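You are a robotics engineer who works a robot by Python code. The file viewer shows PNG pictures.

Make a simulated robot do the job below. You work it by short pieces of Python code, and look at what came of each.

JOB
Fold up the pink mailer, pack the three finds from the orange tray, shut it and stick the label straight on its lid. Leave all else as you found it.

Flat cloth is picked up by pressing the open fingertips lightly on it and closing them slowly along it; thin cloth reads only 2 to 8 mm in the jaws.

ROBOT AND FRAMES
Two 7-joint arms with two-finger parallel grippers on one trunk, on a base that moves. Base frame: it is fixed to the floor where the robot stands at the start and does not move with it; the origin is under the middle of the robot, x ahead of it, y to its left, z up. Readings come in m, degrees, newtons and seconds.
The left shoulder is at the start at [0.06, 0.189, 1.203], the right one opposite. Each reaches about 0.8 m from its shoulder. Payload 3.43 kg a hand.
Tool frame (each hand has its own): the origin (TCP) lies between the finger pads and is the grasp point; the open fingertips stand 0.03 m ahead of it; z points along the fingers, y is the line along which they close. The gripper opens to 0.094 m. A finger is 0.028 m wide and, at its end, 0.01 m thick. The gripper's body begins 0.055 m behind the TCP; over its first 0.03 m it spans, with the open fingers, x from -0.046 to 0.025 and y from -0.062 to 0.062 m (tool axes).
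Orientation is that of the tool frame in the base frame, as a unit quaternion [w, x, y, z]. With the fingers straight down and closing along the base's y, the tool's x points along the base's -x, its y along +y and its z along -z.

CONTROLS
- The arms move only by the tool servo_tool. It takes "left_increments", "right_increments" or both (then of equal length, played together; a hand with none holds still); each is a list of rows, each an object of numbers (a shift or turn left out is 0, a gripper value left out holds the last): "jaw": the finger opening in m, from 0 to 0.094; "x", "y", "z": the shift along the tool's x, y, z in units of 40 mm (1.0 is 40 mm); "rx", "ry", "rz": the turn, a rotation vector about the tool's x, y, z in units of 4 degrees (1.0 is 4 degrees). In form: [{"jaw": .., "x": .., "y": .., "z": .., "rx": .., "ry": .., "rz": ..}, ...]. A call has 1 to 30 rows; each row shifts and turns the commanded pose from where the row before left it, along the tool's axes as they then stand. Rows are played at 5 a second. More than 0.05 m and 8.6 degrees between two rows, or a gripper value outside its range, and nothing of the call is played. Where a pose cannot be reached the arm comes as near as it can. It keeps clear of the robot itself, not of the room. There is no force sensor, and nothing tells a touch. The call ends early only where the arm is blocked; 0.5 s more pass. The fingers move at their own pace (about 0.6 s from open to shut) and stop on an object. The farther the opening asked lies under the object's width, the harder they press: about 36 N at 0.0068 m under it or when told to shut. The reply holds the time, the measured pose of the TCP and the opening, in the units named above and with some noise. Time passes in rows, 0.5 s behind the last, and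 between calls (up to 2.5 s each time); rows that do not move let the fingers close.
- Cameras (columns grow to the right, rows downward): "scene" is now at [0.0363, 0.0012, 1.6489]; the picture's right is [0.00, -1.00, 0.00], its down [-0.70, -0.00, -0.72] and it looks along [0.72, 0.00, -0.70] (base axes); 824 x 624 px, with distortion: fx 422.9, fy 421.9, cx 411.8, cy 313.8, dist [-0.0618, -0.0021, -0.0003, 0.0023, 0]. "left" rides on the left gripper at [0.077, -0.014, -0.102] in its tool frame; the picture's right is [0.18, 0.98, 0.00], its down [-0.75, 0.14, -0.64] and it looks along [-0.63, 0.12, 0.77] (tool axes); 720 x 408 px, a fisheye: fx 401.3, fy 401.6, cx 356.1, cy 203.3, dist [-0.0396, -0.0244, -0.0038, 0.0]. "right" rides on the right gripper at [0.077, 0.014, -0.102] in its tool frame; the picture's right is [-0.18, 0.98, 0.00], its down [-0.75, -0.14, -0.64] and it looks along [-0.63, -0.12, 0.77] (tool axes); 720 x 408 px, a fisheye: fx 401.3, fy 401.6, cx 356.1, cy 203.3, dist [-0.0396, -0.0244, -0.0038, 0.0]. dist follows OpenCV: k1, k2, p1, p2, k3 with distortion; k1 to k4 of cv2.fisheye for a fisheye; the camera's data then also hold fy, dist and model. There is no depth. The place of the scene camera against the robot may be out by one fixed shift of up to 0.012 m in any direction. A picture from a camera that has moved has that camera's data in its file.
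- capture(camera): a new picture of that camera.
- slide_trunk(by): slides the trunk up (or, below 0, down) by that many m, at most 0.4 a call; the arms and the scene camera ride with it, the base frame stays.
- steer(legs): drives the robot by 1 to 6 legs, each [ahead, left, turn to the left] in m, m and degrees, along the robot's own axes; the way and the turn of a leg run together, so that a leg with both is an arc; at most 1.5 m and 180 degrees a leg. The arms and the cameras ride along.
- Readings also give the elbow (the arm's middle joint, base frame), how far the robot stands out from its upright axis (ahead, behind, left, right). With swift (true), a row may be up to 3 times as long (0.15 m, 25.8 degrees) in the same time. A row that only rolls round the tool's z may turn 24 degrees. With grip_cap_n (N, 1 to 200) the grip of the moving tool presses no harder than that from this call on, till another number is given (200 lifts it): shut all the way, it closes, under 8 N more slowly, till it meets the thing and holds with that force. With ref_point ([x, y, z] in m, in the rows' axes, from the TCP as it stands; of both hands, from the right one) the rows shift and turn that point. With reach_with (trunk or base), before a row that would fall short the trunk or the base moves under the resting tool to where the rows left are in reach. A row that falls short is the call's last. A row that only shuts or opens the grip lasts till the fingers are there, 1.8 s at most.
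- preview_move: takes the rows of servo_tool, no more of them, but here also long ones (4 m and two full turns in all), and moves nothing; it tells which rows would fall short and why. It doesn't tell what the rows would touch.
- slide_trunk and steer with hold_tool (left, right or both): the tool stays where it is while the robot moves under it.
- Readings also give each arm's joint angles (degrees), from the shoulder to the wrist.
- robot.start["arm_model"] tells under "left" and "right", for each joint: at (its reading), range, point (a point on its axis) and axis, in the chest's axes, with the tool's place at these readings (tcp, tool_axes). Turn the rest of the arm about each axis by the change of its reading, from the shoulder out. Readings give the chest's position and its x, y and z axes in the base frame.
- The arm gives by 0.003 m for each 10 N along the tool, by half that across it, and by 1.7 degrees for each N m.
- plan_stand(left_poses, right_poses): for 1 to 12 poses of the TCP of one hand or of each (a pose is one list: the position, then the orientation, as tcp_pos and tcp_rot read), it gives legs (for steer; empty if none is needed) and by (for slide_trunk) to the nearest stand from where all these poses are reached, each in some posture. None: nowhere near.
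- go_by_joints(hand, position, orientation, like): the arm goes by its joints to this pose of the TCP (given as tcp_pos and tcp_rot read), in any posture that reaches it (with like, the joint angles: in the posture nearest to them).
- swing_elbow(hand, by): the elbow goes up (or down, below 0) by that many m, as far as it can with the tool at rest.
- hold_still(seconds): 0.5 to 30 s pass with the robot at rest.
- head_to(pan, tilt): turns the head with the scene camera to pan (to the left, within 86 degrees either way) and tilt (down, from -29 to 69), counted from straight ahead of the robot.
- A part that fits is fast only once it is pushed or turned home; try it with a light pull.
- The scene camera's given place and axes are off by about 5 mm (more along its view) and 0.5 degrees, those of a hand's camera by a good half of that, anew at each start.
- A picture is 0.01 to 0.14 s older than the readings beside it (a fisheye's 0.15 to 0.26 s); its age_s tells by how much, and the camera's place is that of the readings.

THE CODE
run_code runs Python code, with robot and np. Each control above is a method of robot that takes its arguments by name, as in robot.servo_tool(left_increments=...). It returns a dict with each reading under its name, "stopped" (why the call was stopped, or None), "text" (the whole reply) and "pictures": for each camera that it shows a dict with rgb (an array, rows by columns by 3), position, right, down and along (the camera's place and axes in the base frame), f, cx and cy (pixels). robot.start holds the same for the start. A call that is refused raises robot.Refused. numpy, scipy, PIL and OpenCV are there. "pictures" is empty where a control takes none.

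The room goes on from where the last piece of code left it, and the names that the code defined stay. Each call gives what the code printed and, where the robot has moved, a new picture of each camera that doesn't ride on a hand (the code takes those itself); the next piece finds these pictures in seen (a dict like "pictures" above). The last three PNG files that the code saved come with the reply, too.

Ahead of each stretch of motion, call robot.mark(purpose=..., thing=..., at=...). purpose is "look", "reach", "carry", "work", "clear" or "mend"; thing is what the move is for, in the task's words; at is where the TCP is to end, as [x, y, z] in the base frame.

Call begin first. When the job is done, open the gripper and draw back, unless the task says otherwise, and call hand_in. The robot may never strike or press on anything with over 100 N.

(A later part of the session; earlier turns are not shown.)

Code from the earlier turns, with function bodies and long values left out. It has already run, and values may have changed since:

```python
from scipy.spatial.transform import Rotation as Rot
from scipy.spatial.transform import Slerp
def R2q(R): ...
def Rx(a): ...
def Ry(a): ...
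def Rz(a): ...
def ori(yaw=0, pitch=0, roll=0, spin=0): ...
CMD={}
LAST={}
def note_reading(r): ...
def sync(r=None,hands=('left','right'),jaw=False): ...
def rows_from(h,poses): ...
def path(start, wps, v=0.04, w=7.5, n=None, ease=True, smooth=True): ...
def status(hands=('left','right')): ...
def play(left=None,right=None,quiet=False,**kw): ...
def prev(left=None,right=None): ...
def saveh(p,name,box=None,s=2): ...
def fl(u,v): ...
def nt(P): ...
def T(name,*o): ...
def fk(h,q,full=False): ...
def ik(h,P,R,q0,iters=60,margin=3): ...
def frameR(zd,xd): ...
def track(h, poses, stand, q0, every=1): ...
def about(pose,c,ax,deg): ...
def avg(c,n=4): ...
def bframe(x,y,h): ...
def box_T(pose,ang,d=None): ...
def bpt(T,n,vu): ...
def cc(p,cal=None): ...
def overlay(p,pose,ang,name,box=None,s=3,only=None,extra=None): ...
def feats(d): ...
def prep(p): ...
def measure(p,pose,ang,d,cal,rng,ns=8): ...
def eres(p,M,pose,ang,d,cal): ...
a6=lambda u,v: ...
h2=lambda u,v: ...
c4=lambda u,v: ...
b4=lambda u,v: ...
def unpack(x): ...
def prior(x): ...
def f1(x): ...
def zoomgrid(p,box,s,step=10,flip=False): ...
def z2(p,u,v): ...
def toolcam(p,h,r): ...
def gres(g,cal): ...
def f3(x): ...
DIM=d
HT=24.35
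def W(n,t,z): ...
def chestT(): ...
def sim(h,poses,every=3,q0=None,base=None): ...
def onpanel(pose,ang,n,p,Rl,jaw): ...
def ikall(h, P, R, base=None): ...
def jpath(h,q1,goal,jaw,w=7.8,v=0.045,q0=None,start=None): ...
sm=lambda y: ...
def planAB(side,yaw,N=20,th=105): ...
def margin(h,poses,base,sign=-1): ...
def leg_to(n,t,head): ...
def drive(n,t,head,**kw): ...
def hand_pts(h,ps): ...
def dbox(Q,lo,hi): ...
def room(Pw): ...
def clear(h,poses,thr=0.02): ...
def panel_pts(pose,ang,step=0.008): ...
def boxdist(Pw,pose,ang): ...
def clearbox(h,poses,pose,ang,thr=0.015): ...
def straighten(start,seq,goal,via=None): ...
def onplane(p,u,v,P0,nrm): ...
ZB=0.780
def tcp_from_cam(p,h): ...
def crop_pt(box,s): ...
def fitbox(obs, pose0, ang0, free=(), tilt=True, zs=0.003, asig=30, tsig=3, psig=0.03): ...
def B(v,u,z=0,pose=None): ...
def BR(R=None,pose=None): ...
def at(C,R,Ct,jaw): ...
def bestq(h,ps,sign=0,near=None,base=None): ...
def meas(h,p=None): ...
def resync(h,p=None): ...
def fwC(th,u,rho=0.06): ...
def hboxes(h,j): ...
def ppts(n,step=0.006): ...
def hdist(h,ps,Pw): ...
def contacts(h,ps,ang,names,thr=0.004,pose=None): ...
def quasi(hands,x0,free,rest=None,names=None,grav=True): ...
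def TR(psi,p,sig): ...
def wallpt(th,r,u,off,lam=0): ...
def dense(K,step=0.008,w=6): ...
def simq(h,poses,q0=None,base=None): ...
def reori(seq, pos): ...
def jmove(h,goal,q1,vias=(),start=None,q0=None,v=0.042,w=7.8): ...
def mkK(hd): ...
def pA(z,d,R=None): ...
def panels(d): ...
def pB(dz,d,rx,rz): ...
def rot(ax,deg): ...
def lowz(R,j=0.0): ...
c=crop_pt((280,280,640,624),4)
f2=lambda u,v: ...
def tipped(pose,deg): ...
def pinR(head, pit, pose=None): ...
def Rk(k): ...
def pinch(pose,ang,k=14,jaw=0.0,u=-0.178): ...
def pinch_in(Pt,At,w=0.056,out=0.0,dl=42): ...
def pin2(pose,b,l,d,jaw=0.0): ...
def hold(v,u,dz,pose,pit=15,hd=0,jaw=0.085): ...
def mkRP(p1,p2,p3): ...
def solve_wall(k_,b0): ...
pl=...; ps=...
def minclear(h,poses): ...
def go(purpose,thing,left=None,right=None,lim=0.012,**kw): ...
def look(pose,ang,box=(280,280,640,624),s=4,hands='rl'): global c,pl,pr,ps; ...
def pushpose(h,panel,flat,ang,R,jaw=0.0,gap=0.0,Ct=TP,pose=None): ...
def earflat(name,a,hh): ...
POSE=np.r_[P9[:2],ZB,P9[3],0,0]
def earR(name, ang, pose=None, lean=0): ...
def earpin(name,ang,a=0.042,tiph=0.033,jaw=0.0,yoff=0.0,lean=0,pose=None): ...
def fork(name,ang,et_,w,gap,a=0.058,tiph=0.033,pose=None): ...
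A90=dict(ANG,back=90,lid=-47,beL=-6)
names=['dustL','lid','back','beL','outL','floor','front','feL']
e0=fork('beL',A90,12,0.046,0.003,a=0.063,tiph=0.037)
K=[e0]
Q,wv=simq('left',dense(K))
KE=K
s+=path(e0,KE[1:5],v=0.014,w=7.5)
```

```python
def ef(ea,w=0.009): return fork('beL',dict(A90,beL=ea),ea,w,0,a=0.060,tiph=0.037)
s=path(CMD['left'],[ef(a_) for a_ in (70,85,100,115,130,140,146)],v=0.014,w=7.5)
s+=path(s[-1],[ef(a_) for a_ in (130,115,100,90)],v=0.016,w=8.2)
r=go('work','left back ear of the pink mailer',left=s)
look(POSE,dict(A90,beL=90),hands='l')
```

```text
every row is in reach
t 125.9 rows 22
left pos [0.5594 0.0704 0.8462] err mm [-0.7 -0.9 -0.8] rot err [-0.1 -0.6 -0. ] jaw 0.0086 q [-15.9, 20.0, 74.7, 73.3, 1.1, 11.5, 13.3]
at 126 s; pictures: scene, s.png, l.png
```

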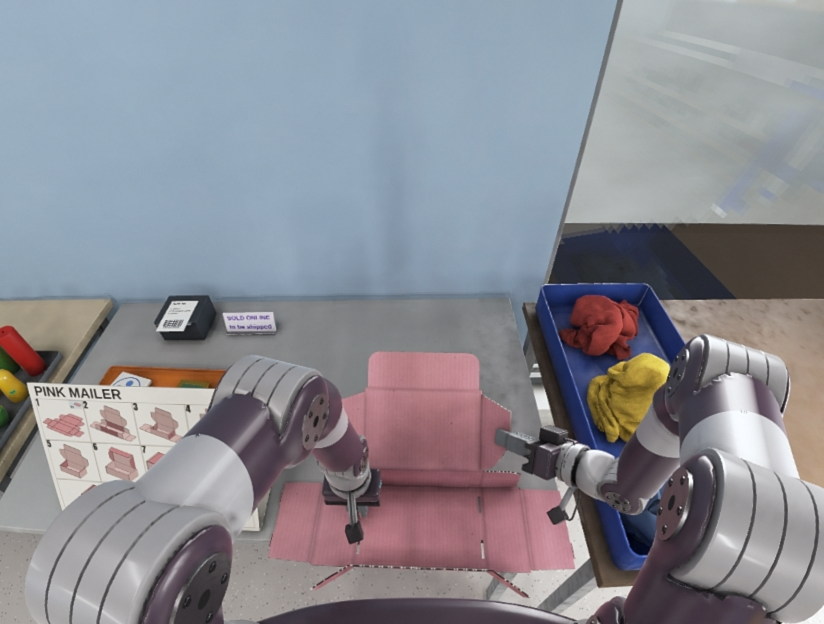

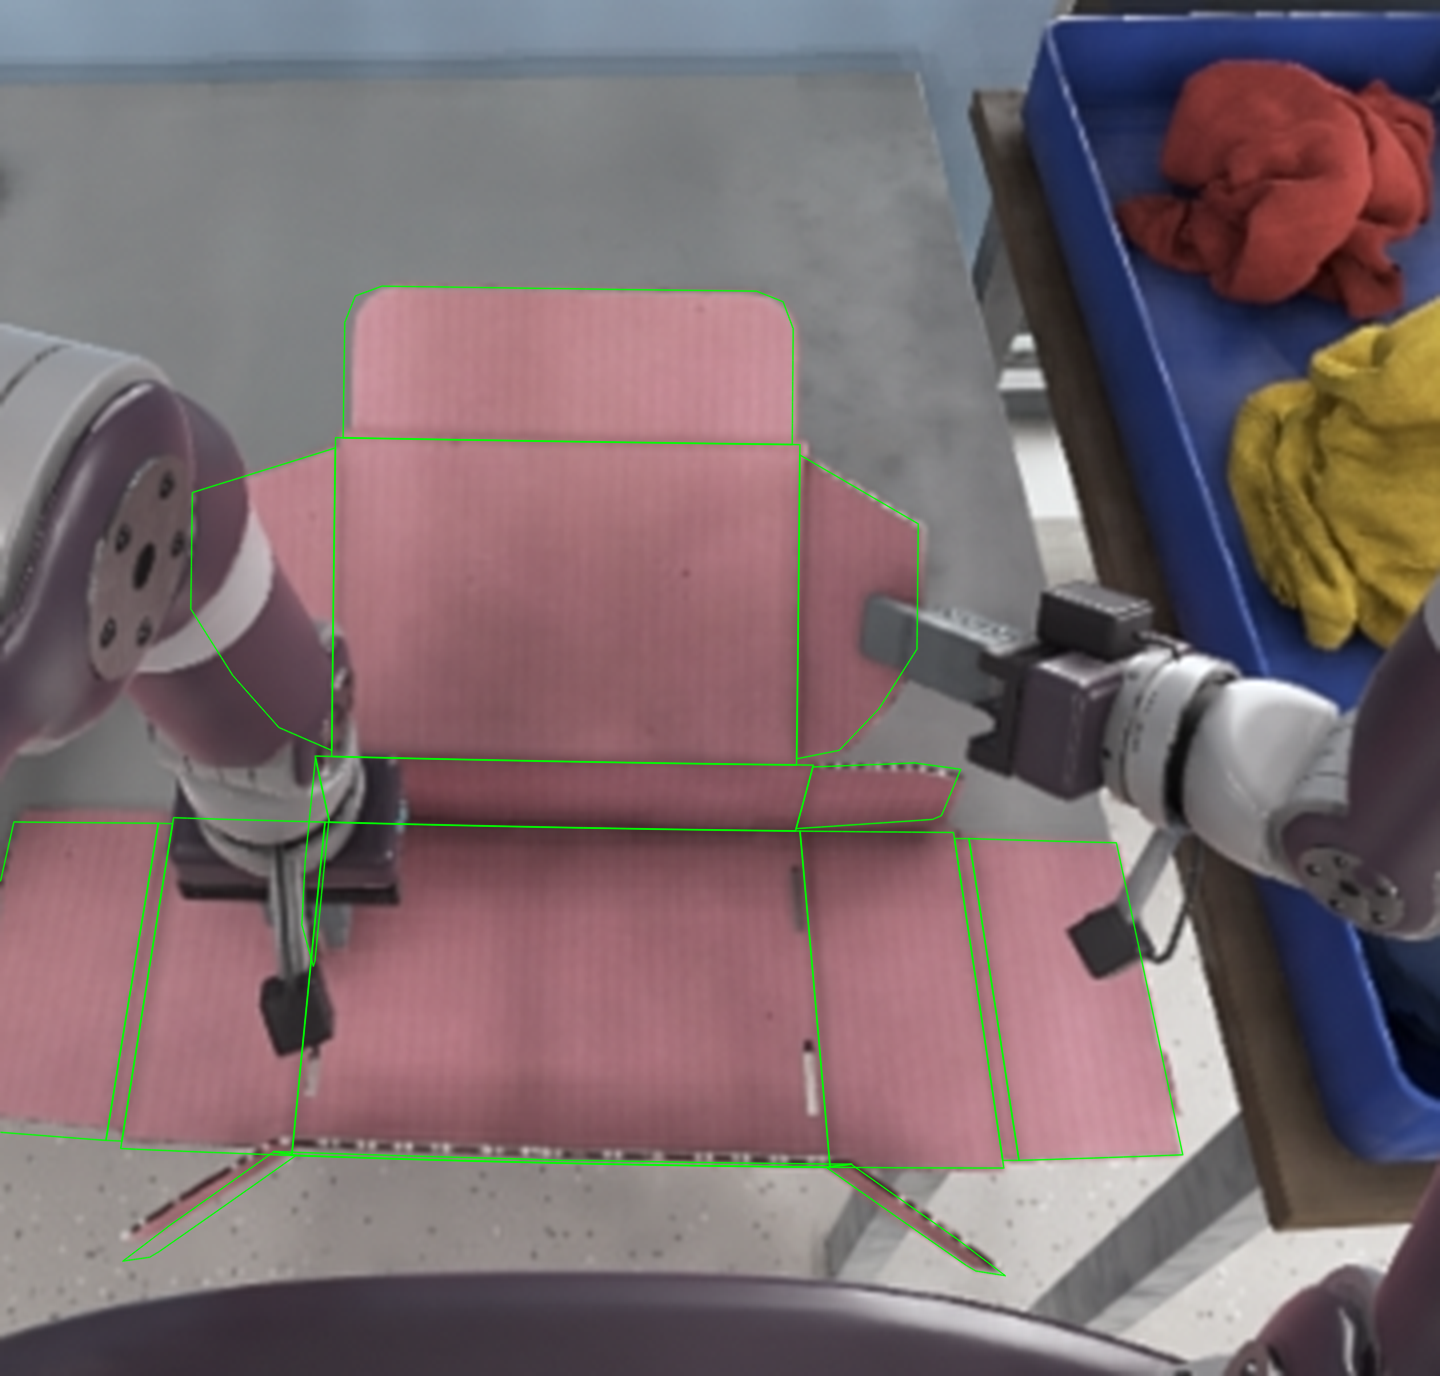

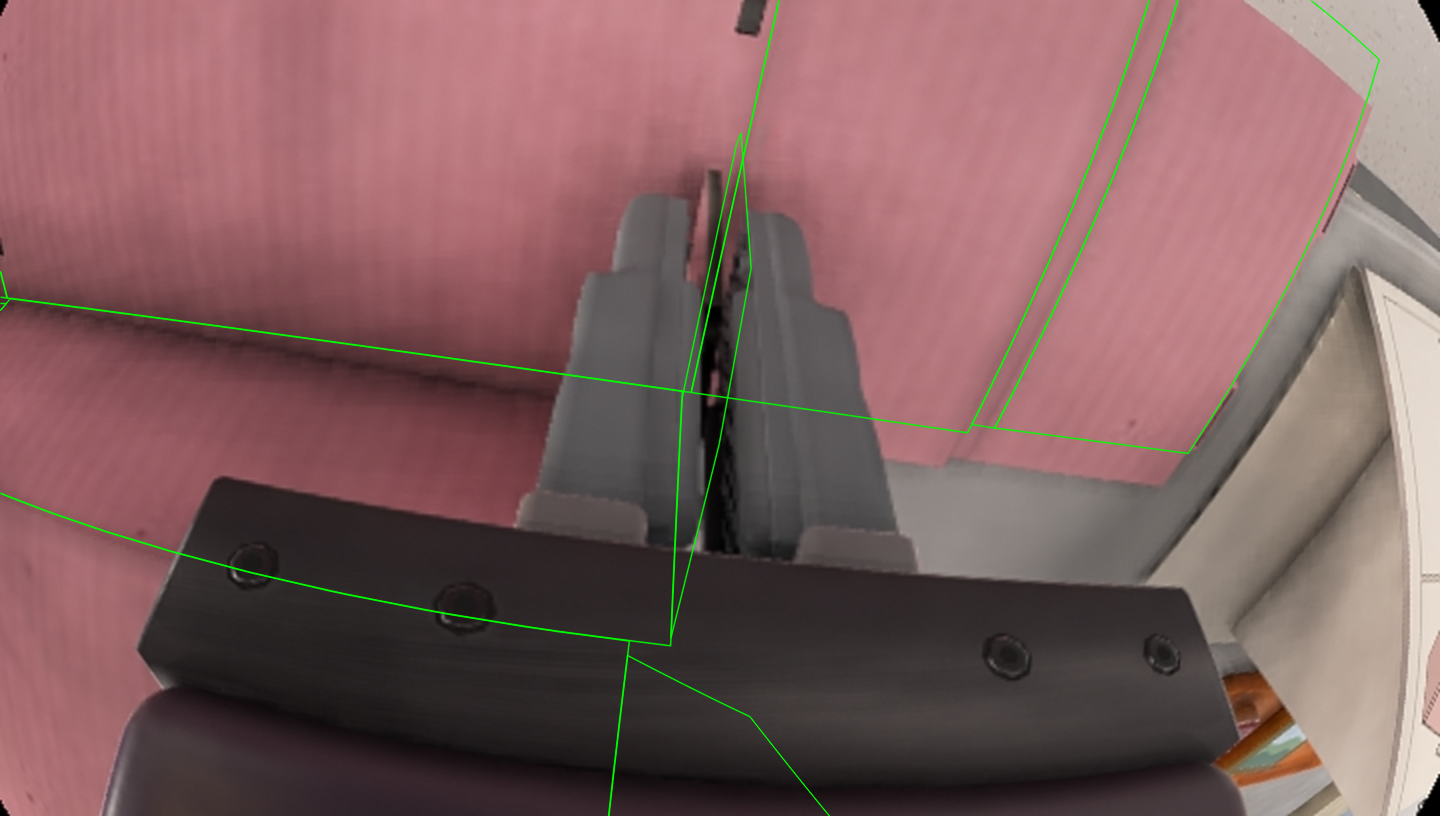

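```python
P_=panels(DIM)
for n in ('inR','outR','inL','outL','lid','beR','feR'): print(n,np.round(np.array(P_[n][3]),4).tolist())
obs=[(ps,'inR',2,c(1116,843)),(ps,'inR',1,c(1178,1157)),(ps,'inL',2,c(15,809)),(ps,'outL',2,c(178,809)),(ps,'outL',1,c(124,1136)),(ps,'outR',1,c(1001,1168)),
     (pl,'inL',2,h2(1166,486)),(pl,'outL',2,h2(943,467)),(pl,'inL',1,h2(1368,103))]
PS1,_=fitbox(obs,POSE,A90,tilt=False)
obs=obs[:6]
PS2,_=fitbox(obs,POSE,A90,tilt=False,zs=0.0005)
print(nt(POSE[:3]),POSE[3]-HT)
```

```text
inR [[-0.0763, -0.2106], [-0.0743, -0.287], [0.0743, -0.287], [0.0763, -0.2106]]
outR [[-0.0796, -0.1234], [-0.0796, -0.2031], [0.0796, -0.2031], [0.0796, -0.1234]]
inL [[-0.0763, 0.2106], [-0.0743, 0.287], [0.0743, 0.287], [0.0763, 0.2106]]
outL [[-0.0796, 0.1234], [-0.0796, 0.2031], [0.0796, 0.2031], [0.0796, 0.1234]]
lid [[0.1574, 0.113], [0.3132, 0.113], [0.3132, -0.113], [0.1574, -0.113]]
beR [[0.0826, -0.1211], [0.0826, -0.1927], [0.0866, -0.1967], [0.1414, -0.1967], [0.1524, -0.1717], [0.1554, -0.1211]]
feR [[-0.0826, -0.1211], [-0.0826, -0.1927], [-0.0866, -0.1967], [-0.1421, -0.1967], [-0.1531, -0.1717], [-0.1561, -0.1211]]
[[1.3, 0.1], [0.5, -0.2], [2.0, -3.6], [0.8, -3.6], [-0.9, -4.1], [-0.3, -1.0], [-1.3, -0.5], [1.1, -1.6], [2.0, -0.2]]
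nt [ 0.5231 -0.2837  0.7813] skew -3.3 tilt [-0.  0.] {}
[[0.4, 0.2], [0.5, -0.2], [0.6, 0.3], [-0.5, -0.3], [-1.1, 0.0], [-0.1, -0.3]]
nt [ 0.5193 -0.283   0.7799] skew -2.4 tilt [-0.  0.] {}
[ 0.5166 -0.2831  0.78  ] -1.7329150902901844
at 126 s; pictures: none, as the robot has not moved
```

```python
POSE=(PS1+PS2)/2; POSE[2]=ZB; POSE[4:]=0; print(nt(POSE[:3]),POSE[3]-HT)
A90['beL']=90
p0=CMD['left']; Rn=Rz(-1.0)@p0[1]
pp=np.array(p0[0])-0.008*p0[1][:,0]; pp[2]=0.7818+0.03+0.0008
lp=(pp,Rn,0.009)
print(nt(lp[0]),contacts('left',lp,A90,['dustL','lid','back','outL','floor','front','feL'],0.02))
TG=np.r_[W(0.537,-0.298,ZB),HT,0,0]
def moved(ps_,a,b,dz=0):
    Rr=Rz(b[3]-a[3]); return (np.array(b[:3])+Rr@(np.array(ps_[0])-np.array(a[:3]))+[0,0,dz],Rr@ps_[1],ps_[2])
rn=moved(CMD['right'],POSE,TG); ln=moved(lp,POSE,TG)
print('right',nt(CMD['right'][0]),nt(rn[0]),'tool z',nt(rn[1][:,2]),'x',nt(rn[1][:,0]))
print({k:round(v,3) for k,v in minclear('right',[CMD['right']]).items()})
print({k:round(v,3) for k,v in minclear('right',[rn]).items()})
ro=(rn[0]-0.04*rn[1][:,2],rn[1],0.025)
print({k:round(v,3) for k,v in minclear('right',[ro]).items()})
print(LAST['stands out'],LAST['chest position'])
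```

```text
[ 0.5212 -0.2834  0.78  ] -2.8389936313554216
[ 0.5477 -0.1662  0.8126] {'dustL:body': 16.9, 'lid:body': 16.1, 'back:body': 16.1, 'outL:tip': 2.6, 'outL:tip2': 9.9, 'floor:tip': 2.6, 'floor:tip2': 2.6}
right [ 0.6146 -0.4482  0.9438] [ 0.6385 -0.458   0.9438] tool z [ 0.5755  0.68   -0.4544] x [-0.664   0.0643 -0.7449]
{('table', 'finger'): 0.139, ('table', 'body'): 0.132, ('nb', 'finger'): 0.191, ('nb', 'body'): 0.15, ('bin', 'finger'): 0.162, ('bin', 'body'): 0.102, ('sheet', 'finger'): 0.435, ('sheet', 'body'): 0.449}
{('table', 'finger'): 0.139, ('table', 'body'): 0.132, ('nb', 'finger'): 0.184, ('nb', 'body'): 0.144, ('bin', 'finger'): 0.152, ('bin', 'body'): 0.093, ('sheet', 'finger'): 0.444, ('sheet', 'body'): 0.463}
{('table', 'finger'): 0.151, ('table', 'body'): 0.15, ('nb', 'finger'): 0.177, ('nb', 'body'): 0.148, ('bin', 'finger'): 0.128, ('bin', 'body'): 0.092, ('sheet', 'finger'): 0.462, ('sheet', 'body'): 0.49}
[0.456, 0.263, 0.269, 0.374] [0.283, -0.169, 1.2062]
at 126 s; pictures: none, as the robot has not moved
```

```python
lp=(np.r_[pp[:2],0.8122],Rn,0.009)
s=path(CMD['left'],[lp],v=0.018)+[(lp[0],lp[1],0.0)]*1
r=go('work','left back ear of the pink mailer',left=s)
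look(POSE,A90,hands='l')
```

```text
every row is in reach
t 127.4 rows 4
left pos [0.5645 0.0762 0.8135] err mm [-3.   1.8  1.3] rot err [-0.  -0.4  0.5] jaw 0.0062 q [-15.5, 28.9, 73.7, 66.7, 0.2, 10.4, 13.3]
at 127 s; pictures: scene, s.png, l.png
```

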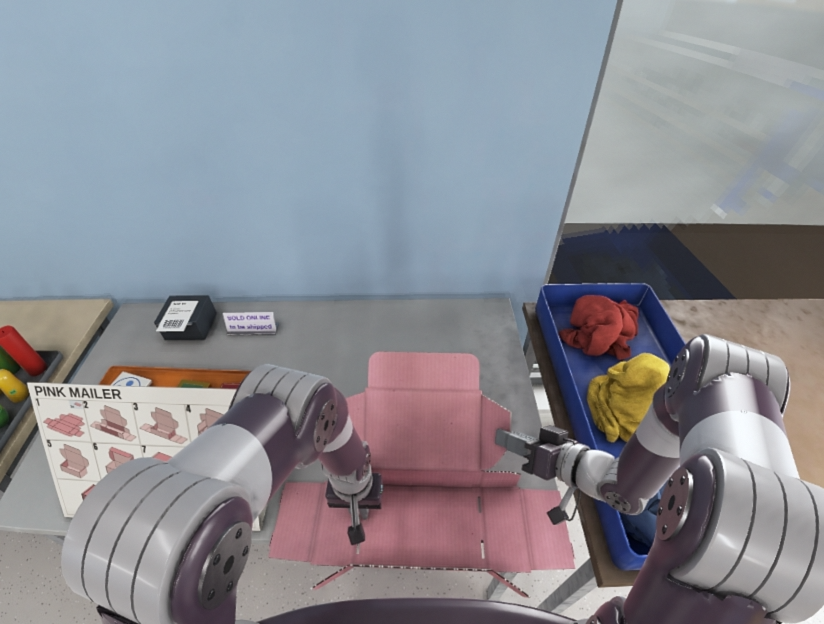

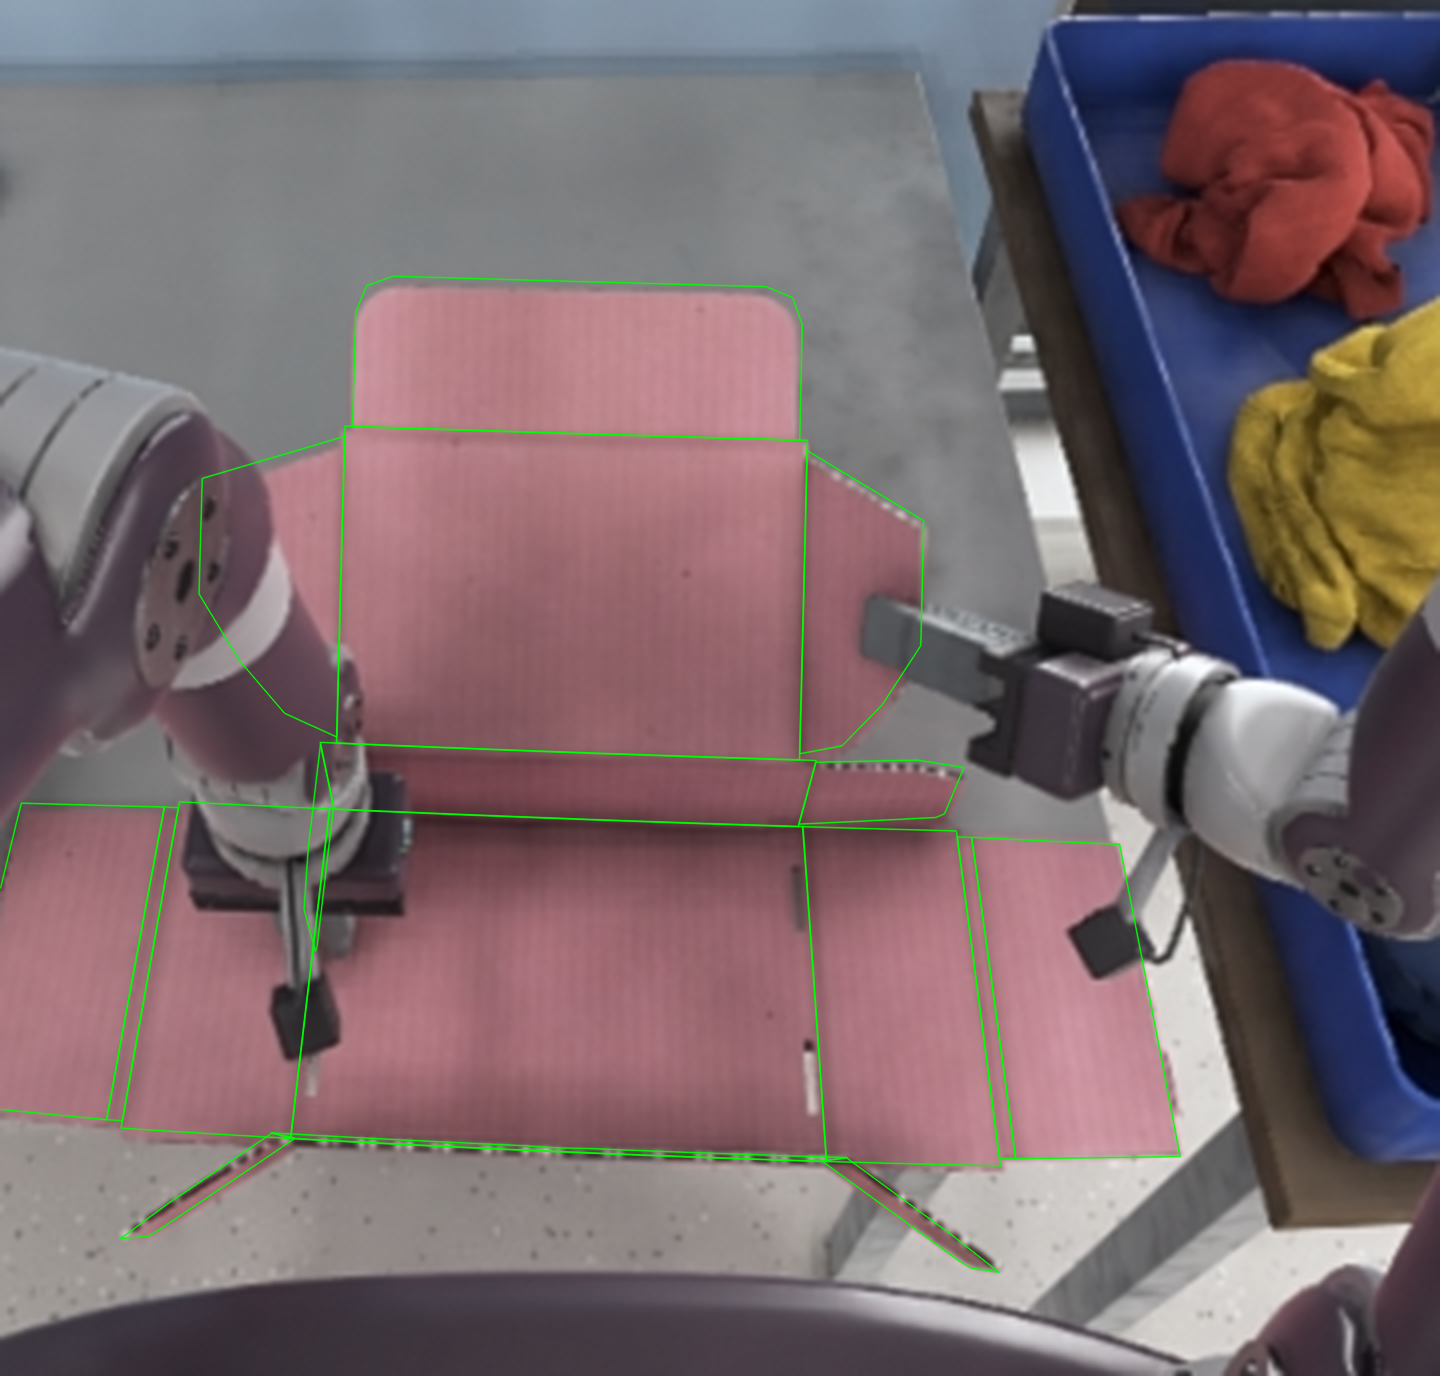

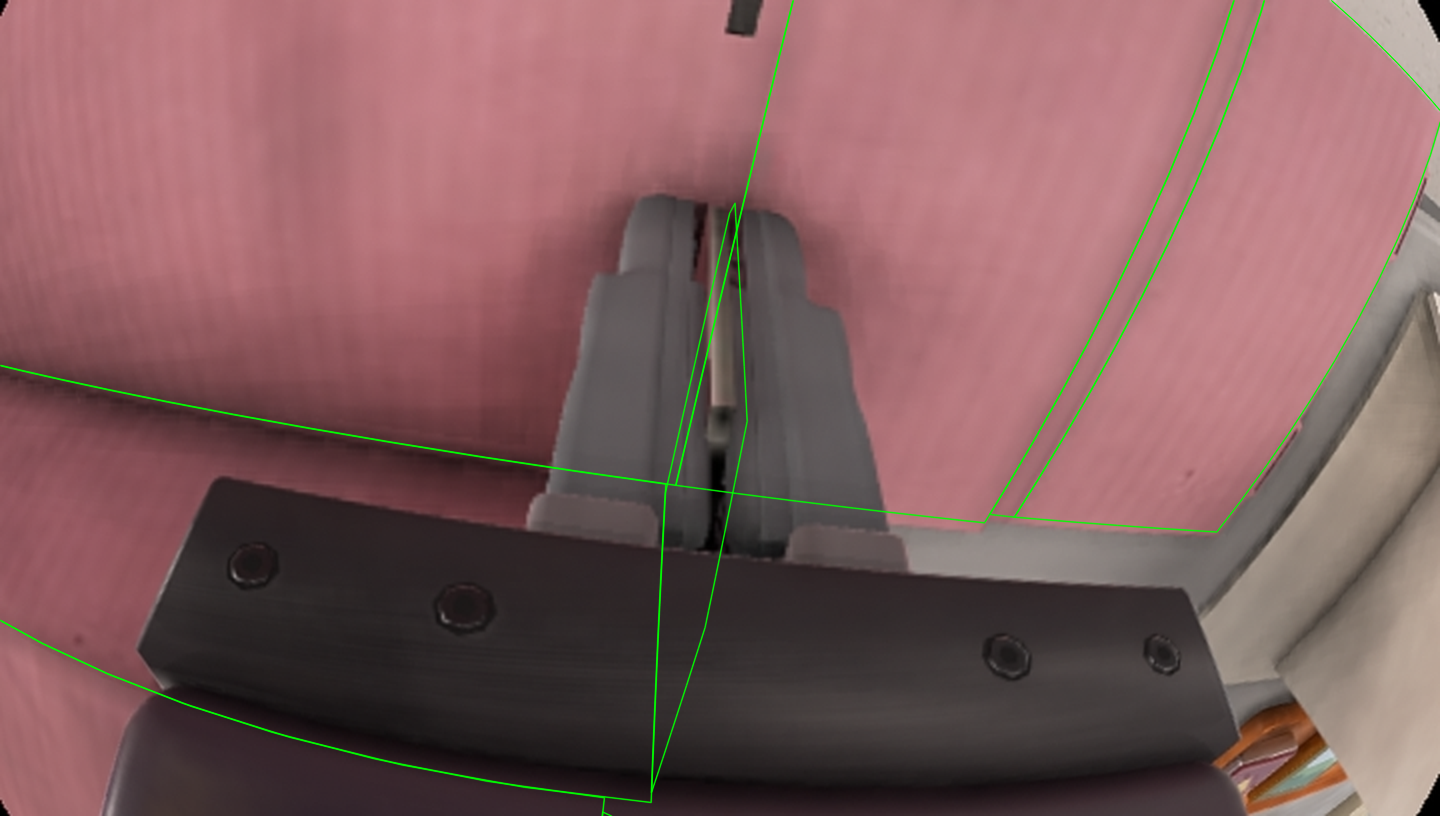

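```python
POSE=PS2.copy(); POSE[2]=ZB
AN=dict(A90,dustR=31)
nm=['dustR','lid','back','outR','floor','front','feR']
for base in [(0.191+0.075,-0.271,1.206,HT),]: pass
print(nt(np.array(LAST['chest position'])))
cn=nt(np.array(LAST['chest position']))
for psi0,p0_,psi1,p1_ in [(98,40,85,30),(95,30,70,25)]:
    K=[]
    for ea in (-5,10,25,40,55,70,85,100,115,130,145):
        f=np.clip((ea+5)/150,0,1); R=TR(psi0+(psi1-psi0)*f,p0_+(p1_-p0_)*f,0); R=Rz(TG[3]-POSE[3])@R
        an=dict(AN,beR=ea); p_=pushpose('right','beR',earflat('beR',0.055,0.030),an,R,pose=TG); K.append(p_)
        print(ea,np.round(nt(p_[0]),3),contacts('right',p_,an,nm,0.012,pose=TG),contacts('right',p_,an,['beR'],0.002,pose=TG))
    print({k:round(v,3) for k,v in minclear('right',K).items()})
    for db in (0,-0.12):
        base=(cn[0]+db,cn[1],cn[2],HT)
        print(db,[np.round(bestq('right',k,-1,base=base)) if bestq('right',k,-1,base=base) is not None else None for k in K[::5]])
```

```text
[ 0.1876 -0.2705  1.2063]
-5 [ 0.64  -0.492  0.833] {} {'beR:tip': 1.2}
10 [ 0.624 -0.495  0.833] {} {'beR:tip': 1.1}
25 [ 0.609 -0.494  0.834] {} {'beR:tip': 1.1}
40 [ 0.594 -0.489  0.834] {} {'beR:tip': 1.1}
55 [ 0.58  -0.479  0.834] {} {'beR:tip': 1.0}
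70 [ 0.569 -0.465  0.835] {} {'beR:tip': 1.2}
85 [ 0.563 -0.449  0.835] {} {'beR:tip': 1.0}
100 [ 0.561 -0.435  0.835] {} {'beR:tip': 0.9}
115 [ 0.561 -0.423  0.835] {} {'beR:tip': 0.9}
130 [ 0.565 -0.409  0.836] {'dustR:body': 10.1} {'beR:tip': 0.9}
145 [ 0.571 -0.398  0.836] {'dustR:body': 3.9} {'beR:tip': 0.9}
{('table', 'finger'): 0.027, ('table', 'body'): 0.056, ('nb', 'finger'): 0.094, ('nb', 'body'): 0.052, ('bin', 'finger'): 0.1, ('bin', 'body'): 0.028, ('sheet', 'finger'): 0.389, ('sheet', 'body'): 0.385}
0 [array([  21.,   60.,   48.,   42., -140.,  -60.,  128.]), array([  21.,   45.,   54.,   70., -125.,  -40.,  107.]), array([  7.,  50.,  36.,  93., -93., -30.,  86.])]
-0.12 [None, array([  15.,   62.,   42.,   43., -137.,  -54.,  132.]), array([   5.,   56.,   42.,   55., -129.,  -40.,  131.])]
-5 [ 0.639 -0.487  0.836] {} {'beR:tip': 1.2, 'beR:shank': 1.0}
10 [ 0.623 -0.491  0.836] {} {'beR:tip': 0.8}
25 [ 0.607 -0.49   0.836] {} {'beR:tip': 1.2, 'beR:shank': 2.0}
40 [ 0.593 -0.486  0.836] {'dustR:body': 11.2} {'beR:tip': 1.0}
55 [ 0.579 -0.477  0.836] {'dustR:body': 9.8} {'beR:tip': 1.2}
70 [ 0.568 -0.464  0.837] {} {'beR:tip': 1.0}
85 [ 0.56  -0.448  0.837] {} {'beR:tip': 0.9}
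100 [ 0.558 -0.432  0.837] {} {'beR:tip': 1.1}
115 [ 0.558 -0.42   0.837] {} {'beR:tip': 0.9}
130 [ 0.562 -0.407  0.837] {} {'beR:tip': 1.2}
145 [ 0.568 -0.395  0.837] {} {'beR:tip': 1.2}
{('table', 'finger'): 0.028, ('table', 'body'): 0.075, ('nb', 'finger'): 0.106, ('nb', 'body'): 0.07, ('bin', 'finger'): 0.11, ('bin', 'body'): 0.051, ('sheet', 'finger'): 0.388, ('sheet', 'body'): 0.373}
0 [array([  18.,   50.,   54.,   49., -141.,  -47.,  130.]), array([  18.,   50.,   36.,   93., -104.,  -28.,   86.]), array([  3.,  38.,  54.,  87., -75., -25.,  72.])]
-0.12 [array([  14.,   90.,    0.,   44., -147.,  -61.,  146.]), array([  13.,   56.,   42.,   54., -135.,  -40.,  129.]), array([   2.,   60.,   24.,   79., -111.,  -25.,  112.])]
at 127 s; pictures: none, as the robot has not moved
```

```python
rn=moved(CMD['right'],POSE,TG,0.002); ln=moved(CMD['left'],POSE,TG,0.003)
l1=(CMD['left'][0]+[0,0,0.003],CMD['left'][1],0.0); r1=(CMD['right'][0]+[0,0,0.002],CMD['right'][1],0.0)
sl=[l1]+path(l1,[ln],n=4); sr=[r1]+path(r1,[rn],n=4)
r=go('carry','pink mailer',left=sl,right=sr,main='left')
look(TG,A90,hands='lr')
```

```text
every row is in reach
t 128.9 rows 5
left pos [0.5841 0.0662 0.8139] err mm [-0.7 -0.8 -1.3] rot err [-0.   0.1  0.4] jaw 0.0062 q [-17.3, 31.3, 71.2, 64.3, 0.3, 13.2, 17.3]
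right pos [ 0.7697 -0.1574  0.9483] err mm [-1.9 -2.8  2.5] rot err [ 0.6  0.2 -0.6] jaw 0.0022 q [27.4, 35.9, 51.4, 89.8, -78.0, -62.9, 36.8]
at 129 s; pictures: scene, s.png, r.png, l.png
```

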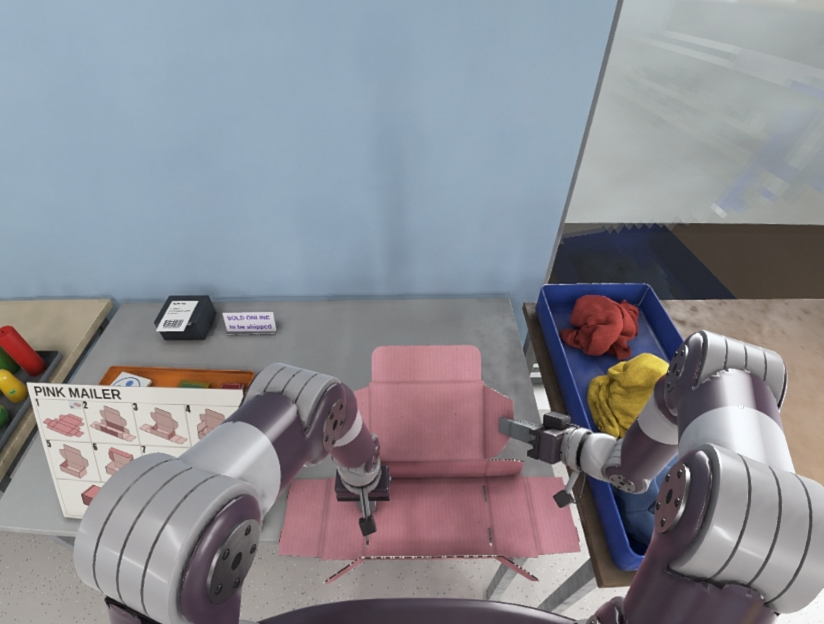

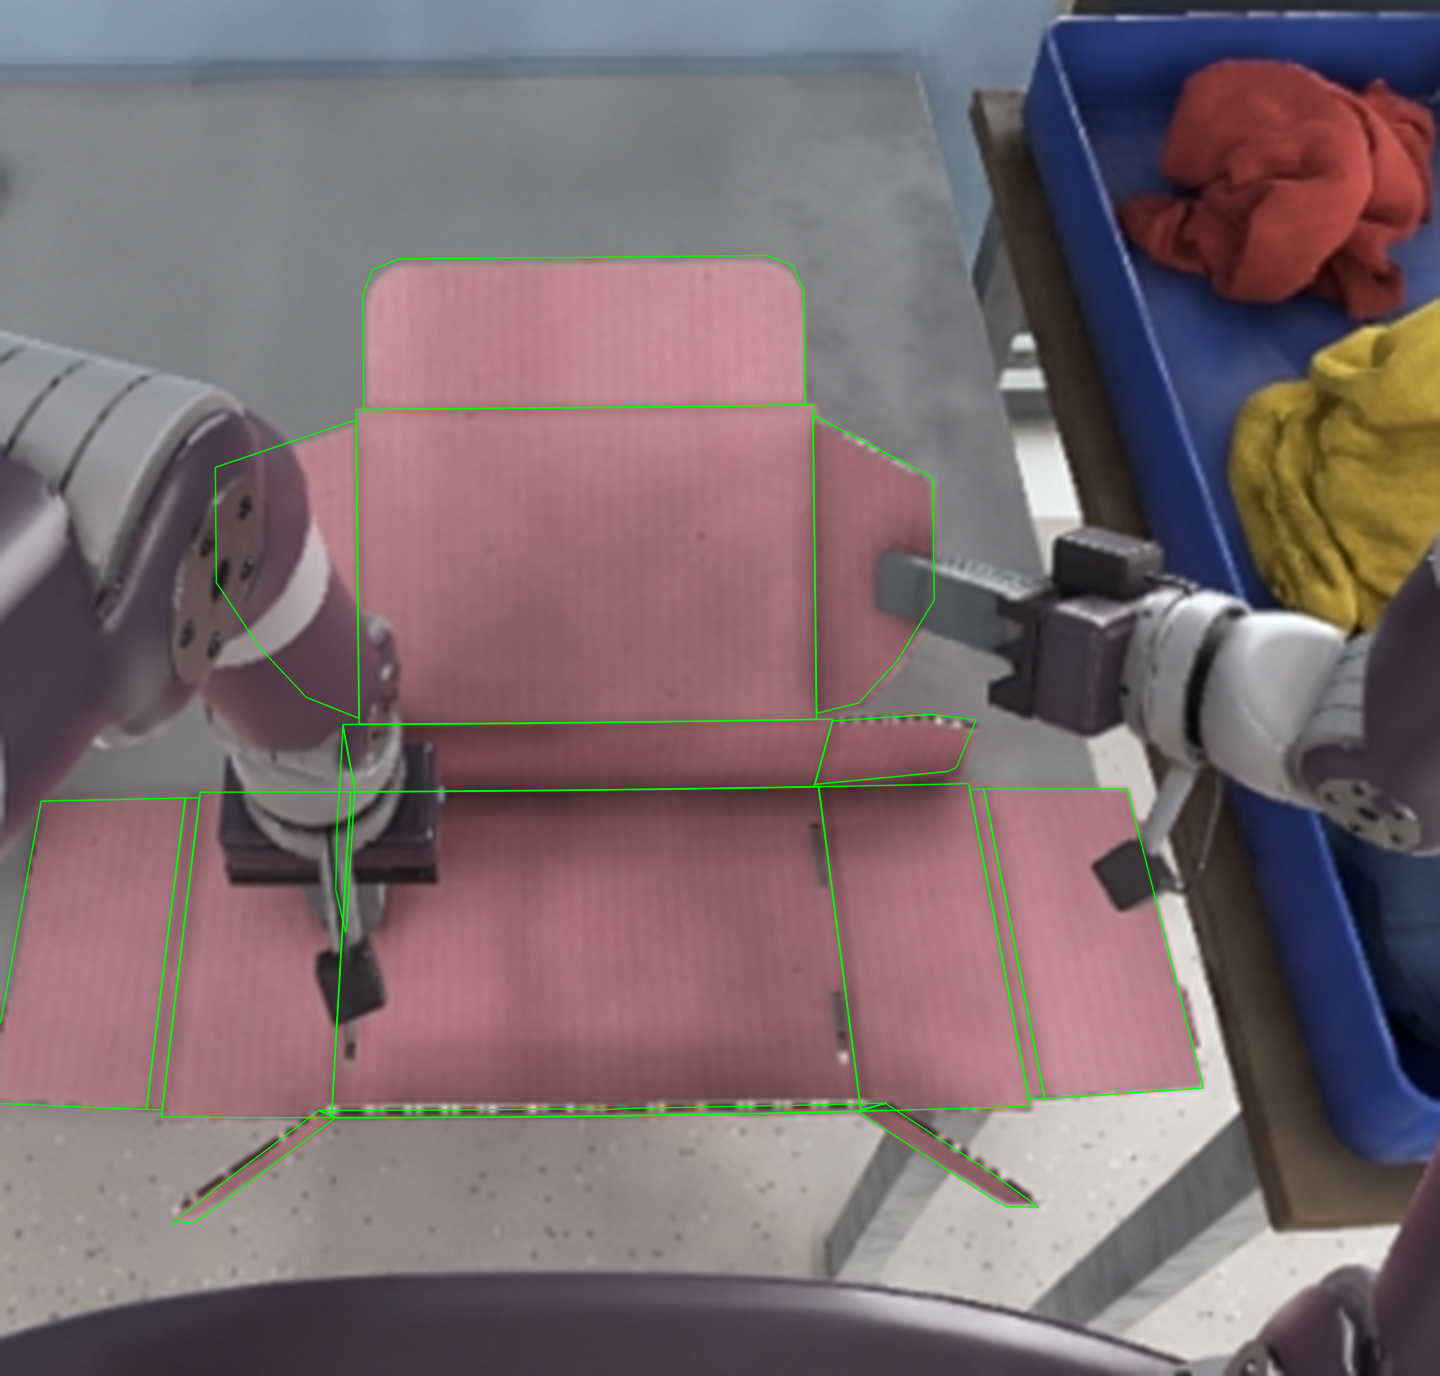

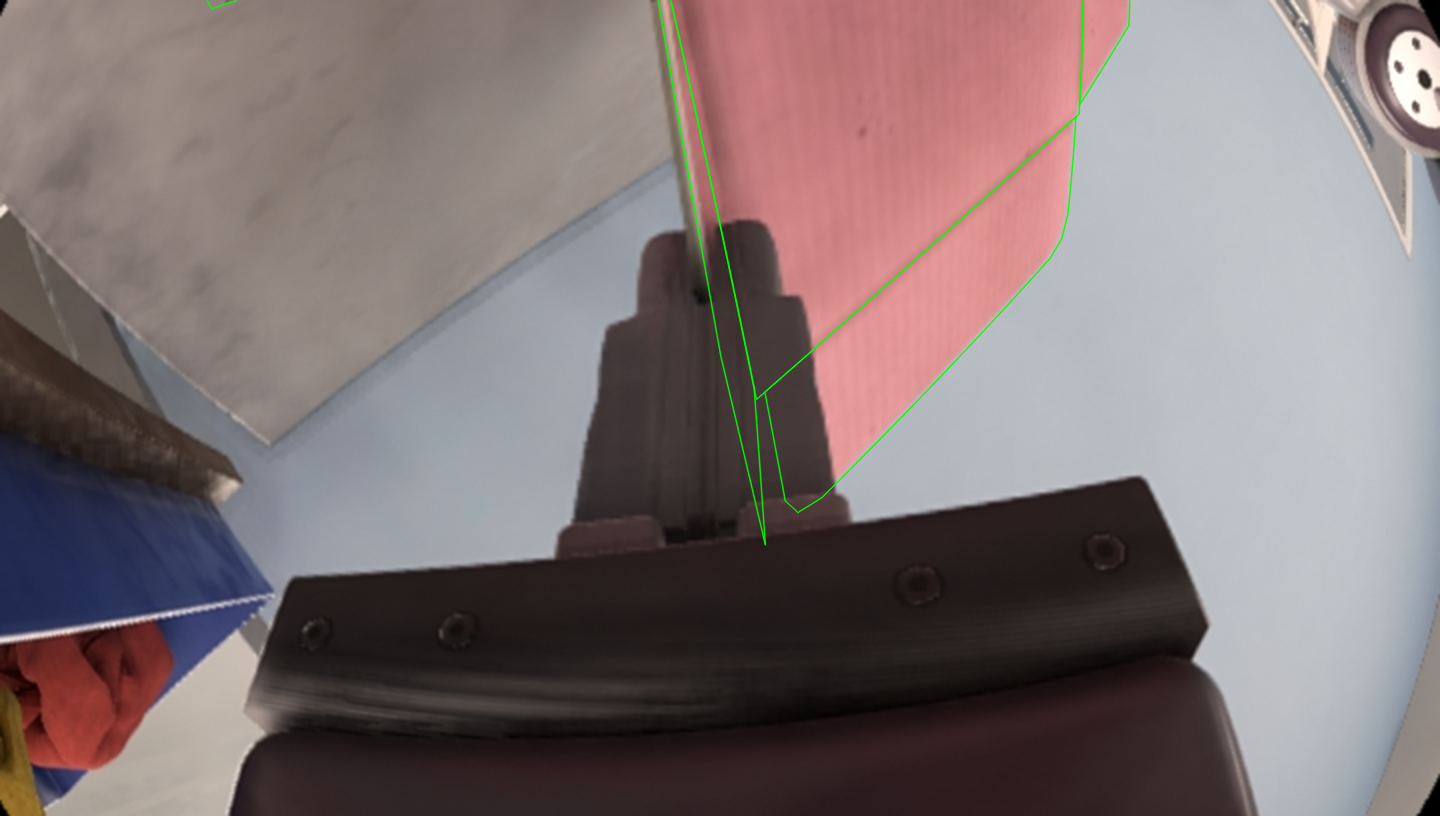

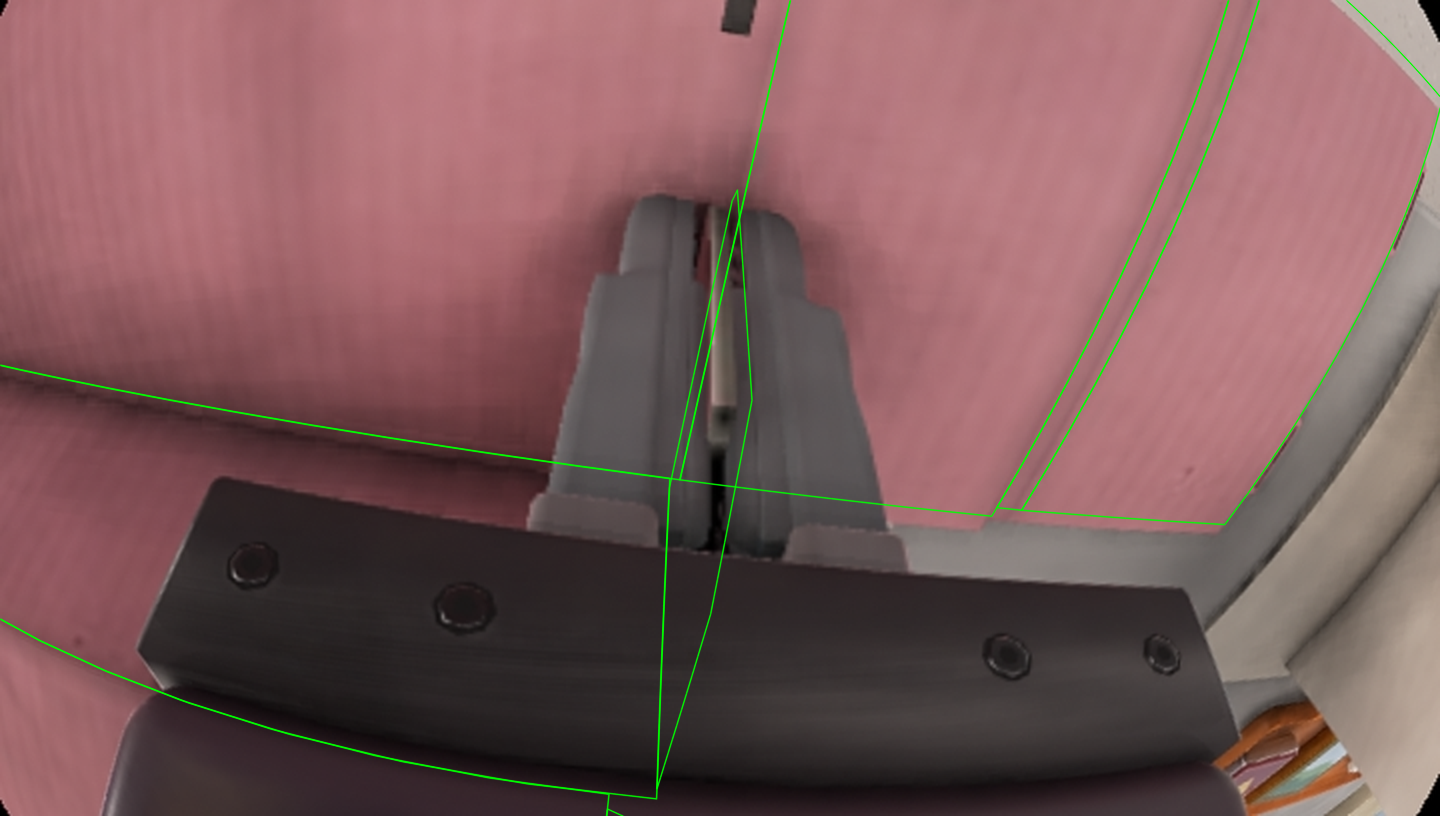

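```python
POSE=TG.copy()
def beRpush(ea,gap=0.0,an=None,a=0.055,hh=0.030):
    f=np.clip((ea+5)/150,0,1); R=TR(95-25*f,30-5*f,0)
    return pushpose('right','beR',earflat('beR',a,hh),dict(an or AN,beR=ea),R,gap=gap)
pre=beRpush(-5,gap=0.012)
r0=CMD['right']
ra=(r0[0],r0[1],0.02); rb=(r0[0]-0.036*r0[1][:,2],r0[1],0.02)
Rm=Slerp([0,1],Rot.from_matrix([r0[1],pre[1]]))
print(np.degrees(Rot.from_matrix(r0[1].T@pre[1]).magnitude()),nt(rb[0]),nt(pre[0]))
w1=(W(0.635,-0.525,0.945),Rm(0.25).as_matrix(),0.012); w2=(W(0.66,-0.52,0.895),Rm(0.8).as_matrix(),0.0); 
sr=[ra]+path(ra,[rb,w1,w2,pre],v=0.03)
for i,p_ in enumerate(sr): print(i,np.round(nt(p_[0]),3),contacts('right',p_,dict(AN,dustR=36,beR=-5),['dustR','lid','back','beR','outR','inR'],0.012))
print({k:round(v,3) for k,v in minclear('right',sr).items()})
Q,wv=simq('right',sr); print(wv,np.round(Q[::2]))
prev(right=sr)
```

```text
52.824193598684275 [ 0.6183 -0.4833  0.9621] [ 0.6505 -0.4864  0.836 ]
0 [ 0.639 -0.459  0.946] {'dustR:tip2': -0.9, 'dustR:shank2': -1.6}
1 [ 0.628 -0.469  0.956] {'dustR:tip2': -4.7, 'dustR:shank2': 10.2}
2 [ 0.617 -0.488  0.962] {'dustR:tip2': 9.0}
3 [ 0.627 -0.515  0.953] {}
4 [ 0.637 -0.526  0.942] {}
5 [ 0.645 -0.527  0.932] {}
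6 [ 0.651 -0.527  0.921] {}
7 [ 0.657 -0.524  0.909] {}
8 [ 0.66  -0.52   0.894] {}
9 [ 0.659 -0.51   0.874] {}
10 [ 0.654 -0.494  0.848] {}
11 [ 0.651 -0.486  0.836] {}
{('table', 'finger'): 0.029, ('table', 'body'): 0.075, ('nb', 'finger'): 0.11, ('nb', 'body'): 0.071, ('bin', 'finger'): 0.092, ('bin', 'body'): 0.049, ('sheet', 'finger'): 0.438, ('sheet', 'body'): 0.463}
0.0800532763661292 [[  27.   37.   51.   89.  -78.  -62.   37.]
 [  33.   33.   50.   93.  -86.  -61.   39.]
 [  33.   39.   40.   88.  -99.  -52.   61.]
 [  28.   45.   31.   85. -113.  -45.   84.]
 [  23.   54.   23.   80. -129.  -44.  109.]
 [  19.   63.   20.   76. -135.  -42.  122.]]
every row is in reach
at 129 s; pictures: scene
```

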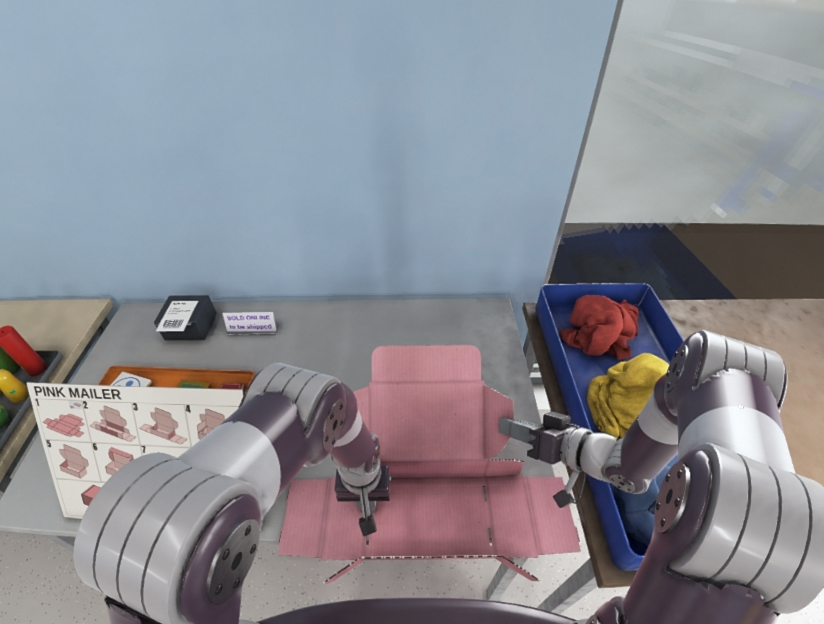

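```python
lz=CMD['left']; LP=(np.r_[lz[0][:2],0.8078],lz[1],0.0)
sr=[r0,ra]+path(ra,[rb,w1],v=0.03)
sl=[((lz[0]+LP[0])/2,LP[1],0.0),LP]
r=go('clear','right dust flap of the pink mailer',left=sl,right=sr)
look(POSE,AN,hands='lr')
```

```text
every row is in reach
t 131.0 rows 6
left pos [0.5845 0.0662 0.8125] err mm [-0.3 -0.8  4.7] rot err [ 0.2 -0.4 -0. ] jaw 0.0062 q [-17.4, 31.6, 71.2, 64.0, -0.4, 12.8, 17.7]
right pos [ 0.7913 -0.2197  0.9466] err mm [-3.7 -3.2  1.6] rot err [-0.  -0.1 -0.2] jaw 0.0122 q [34.4, 38.0, 40.7, 89.4, -97.7, -53.0, 57.3]
at 131 s; pictures: scene, s.png, r.png, l.png
```

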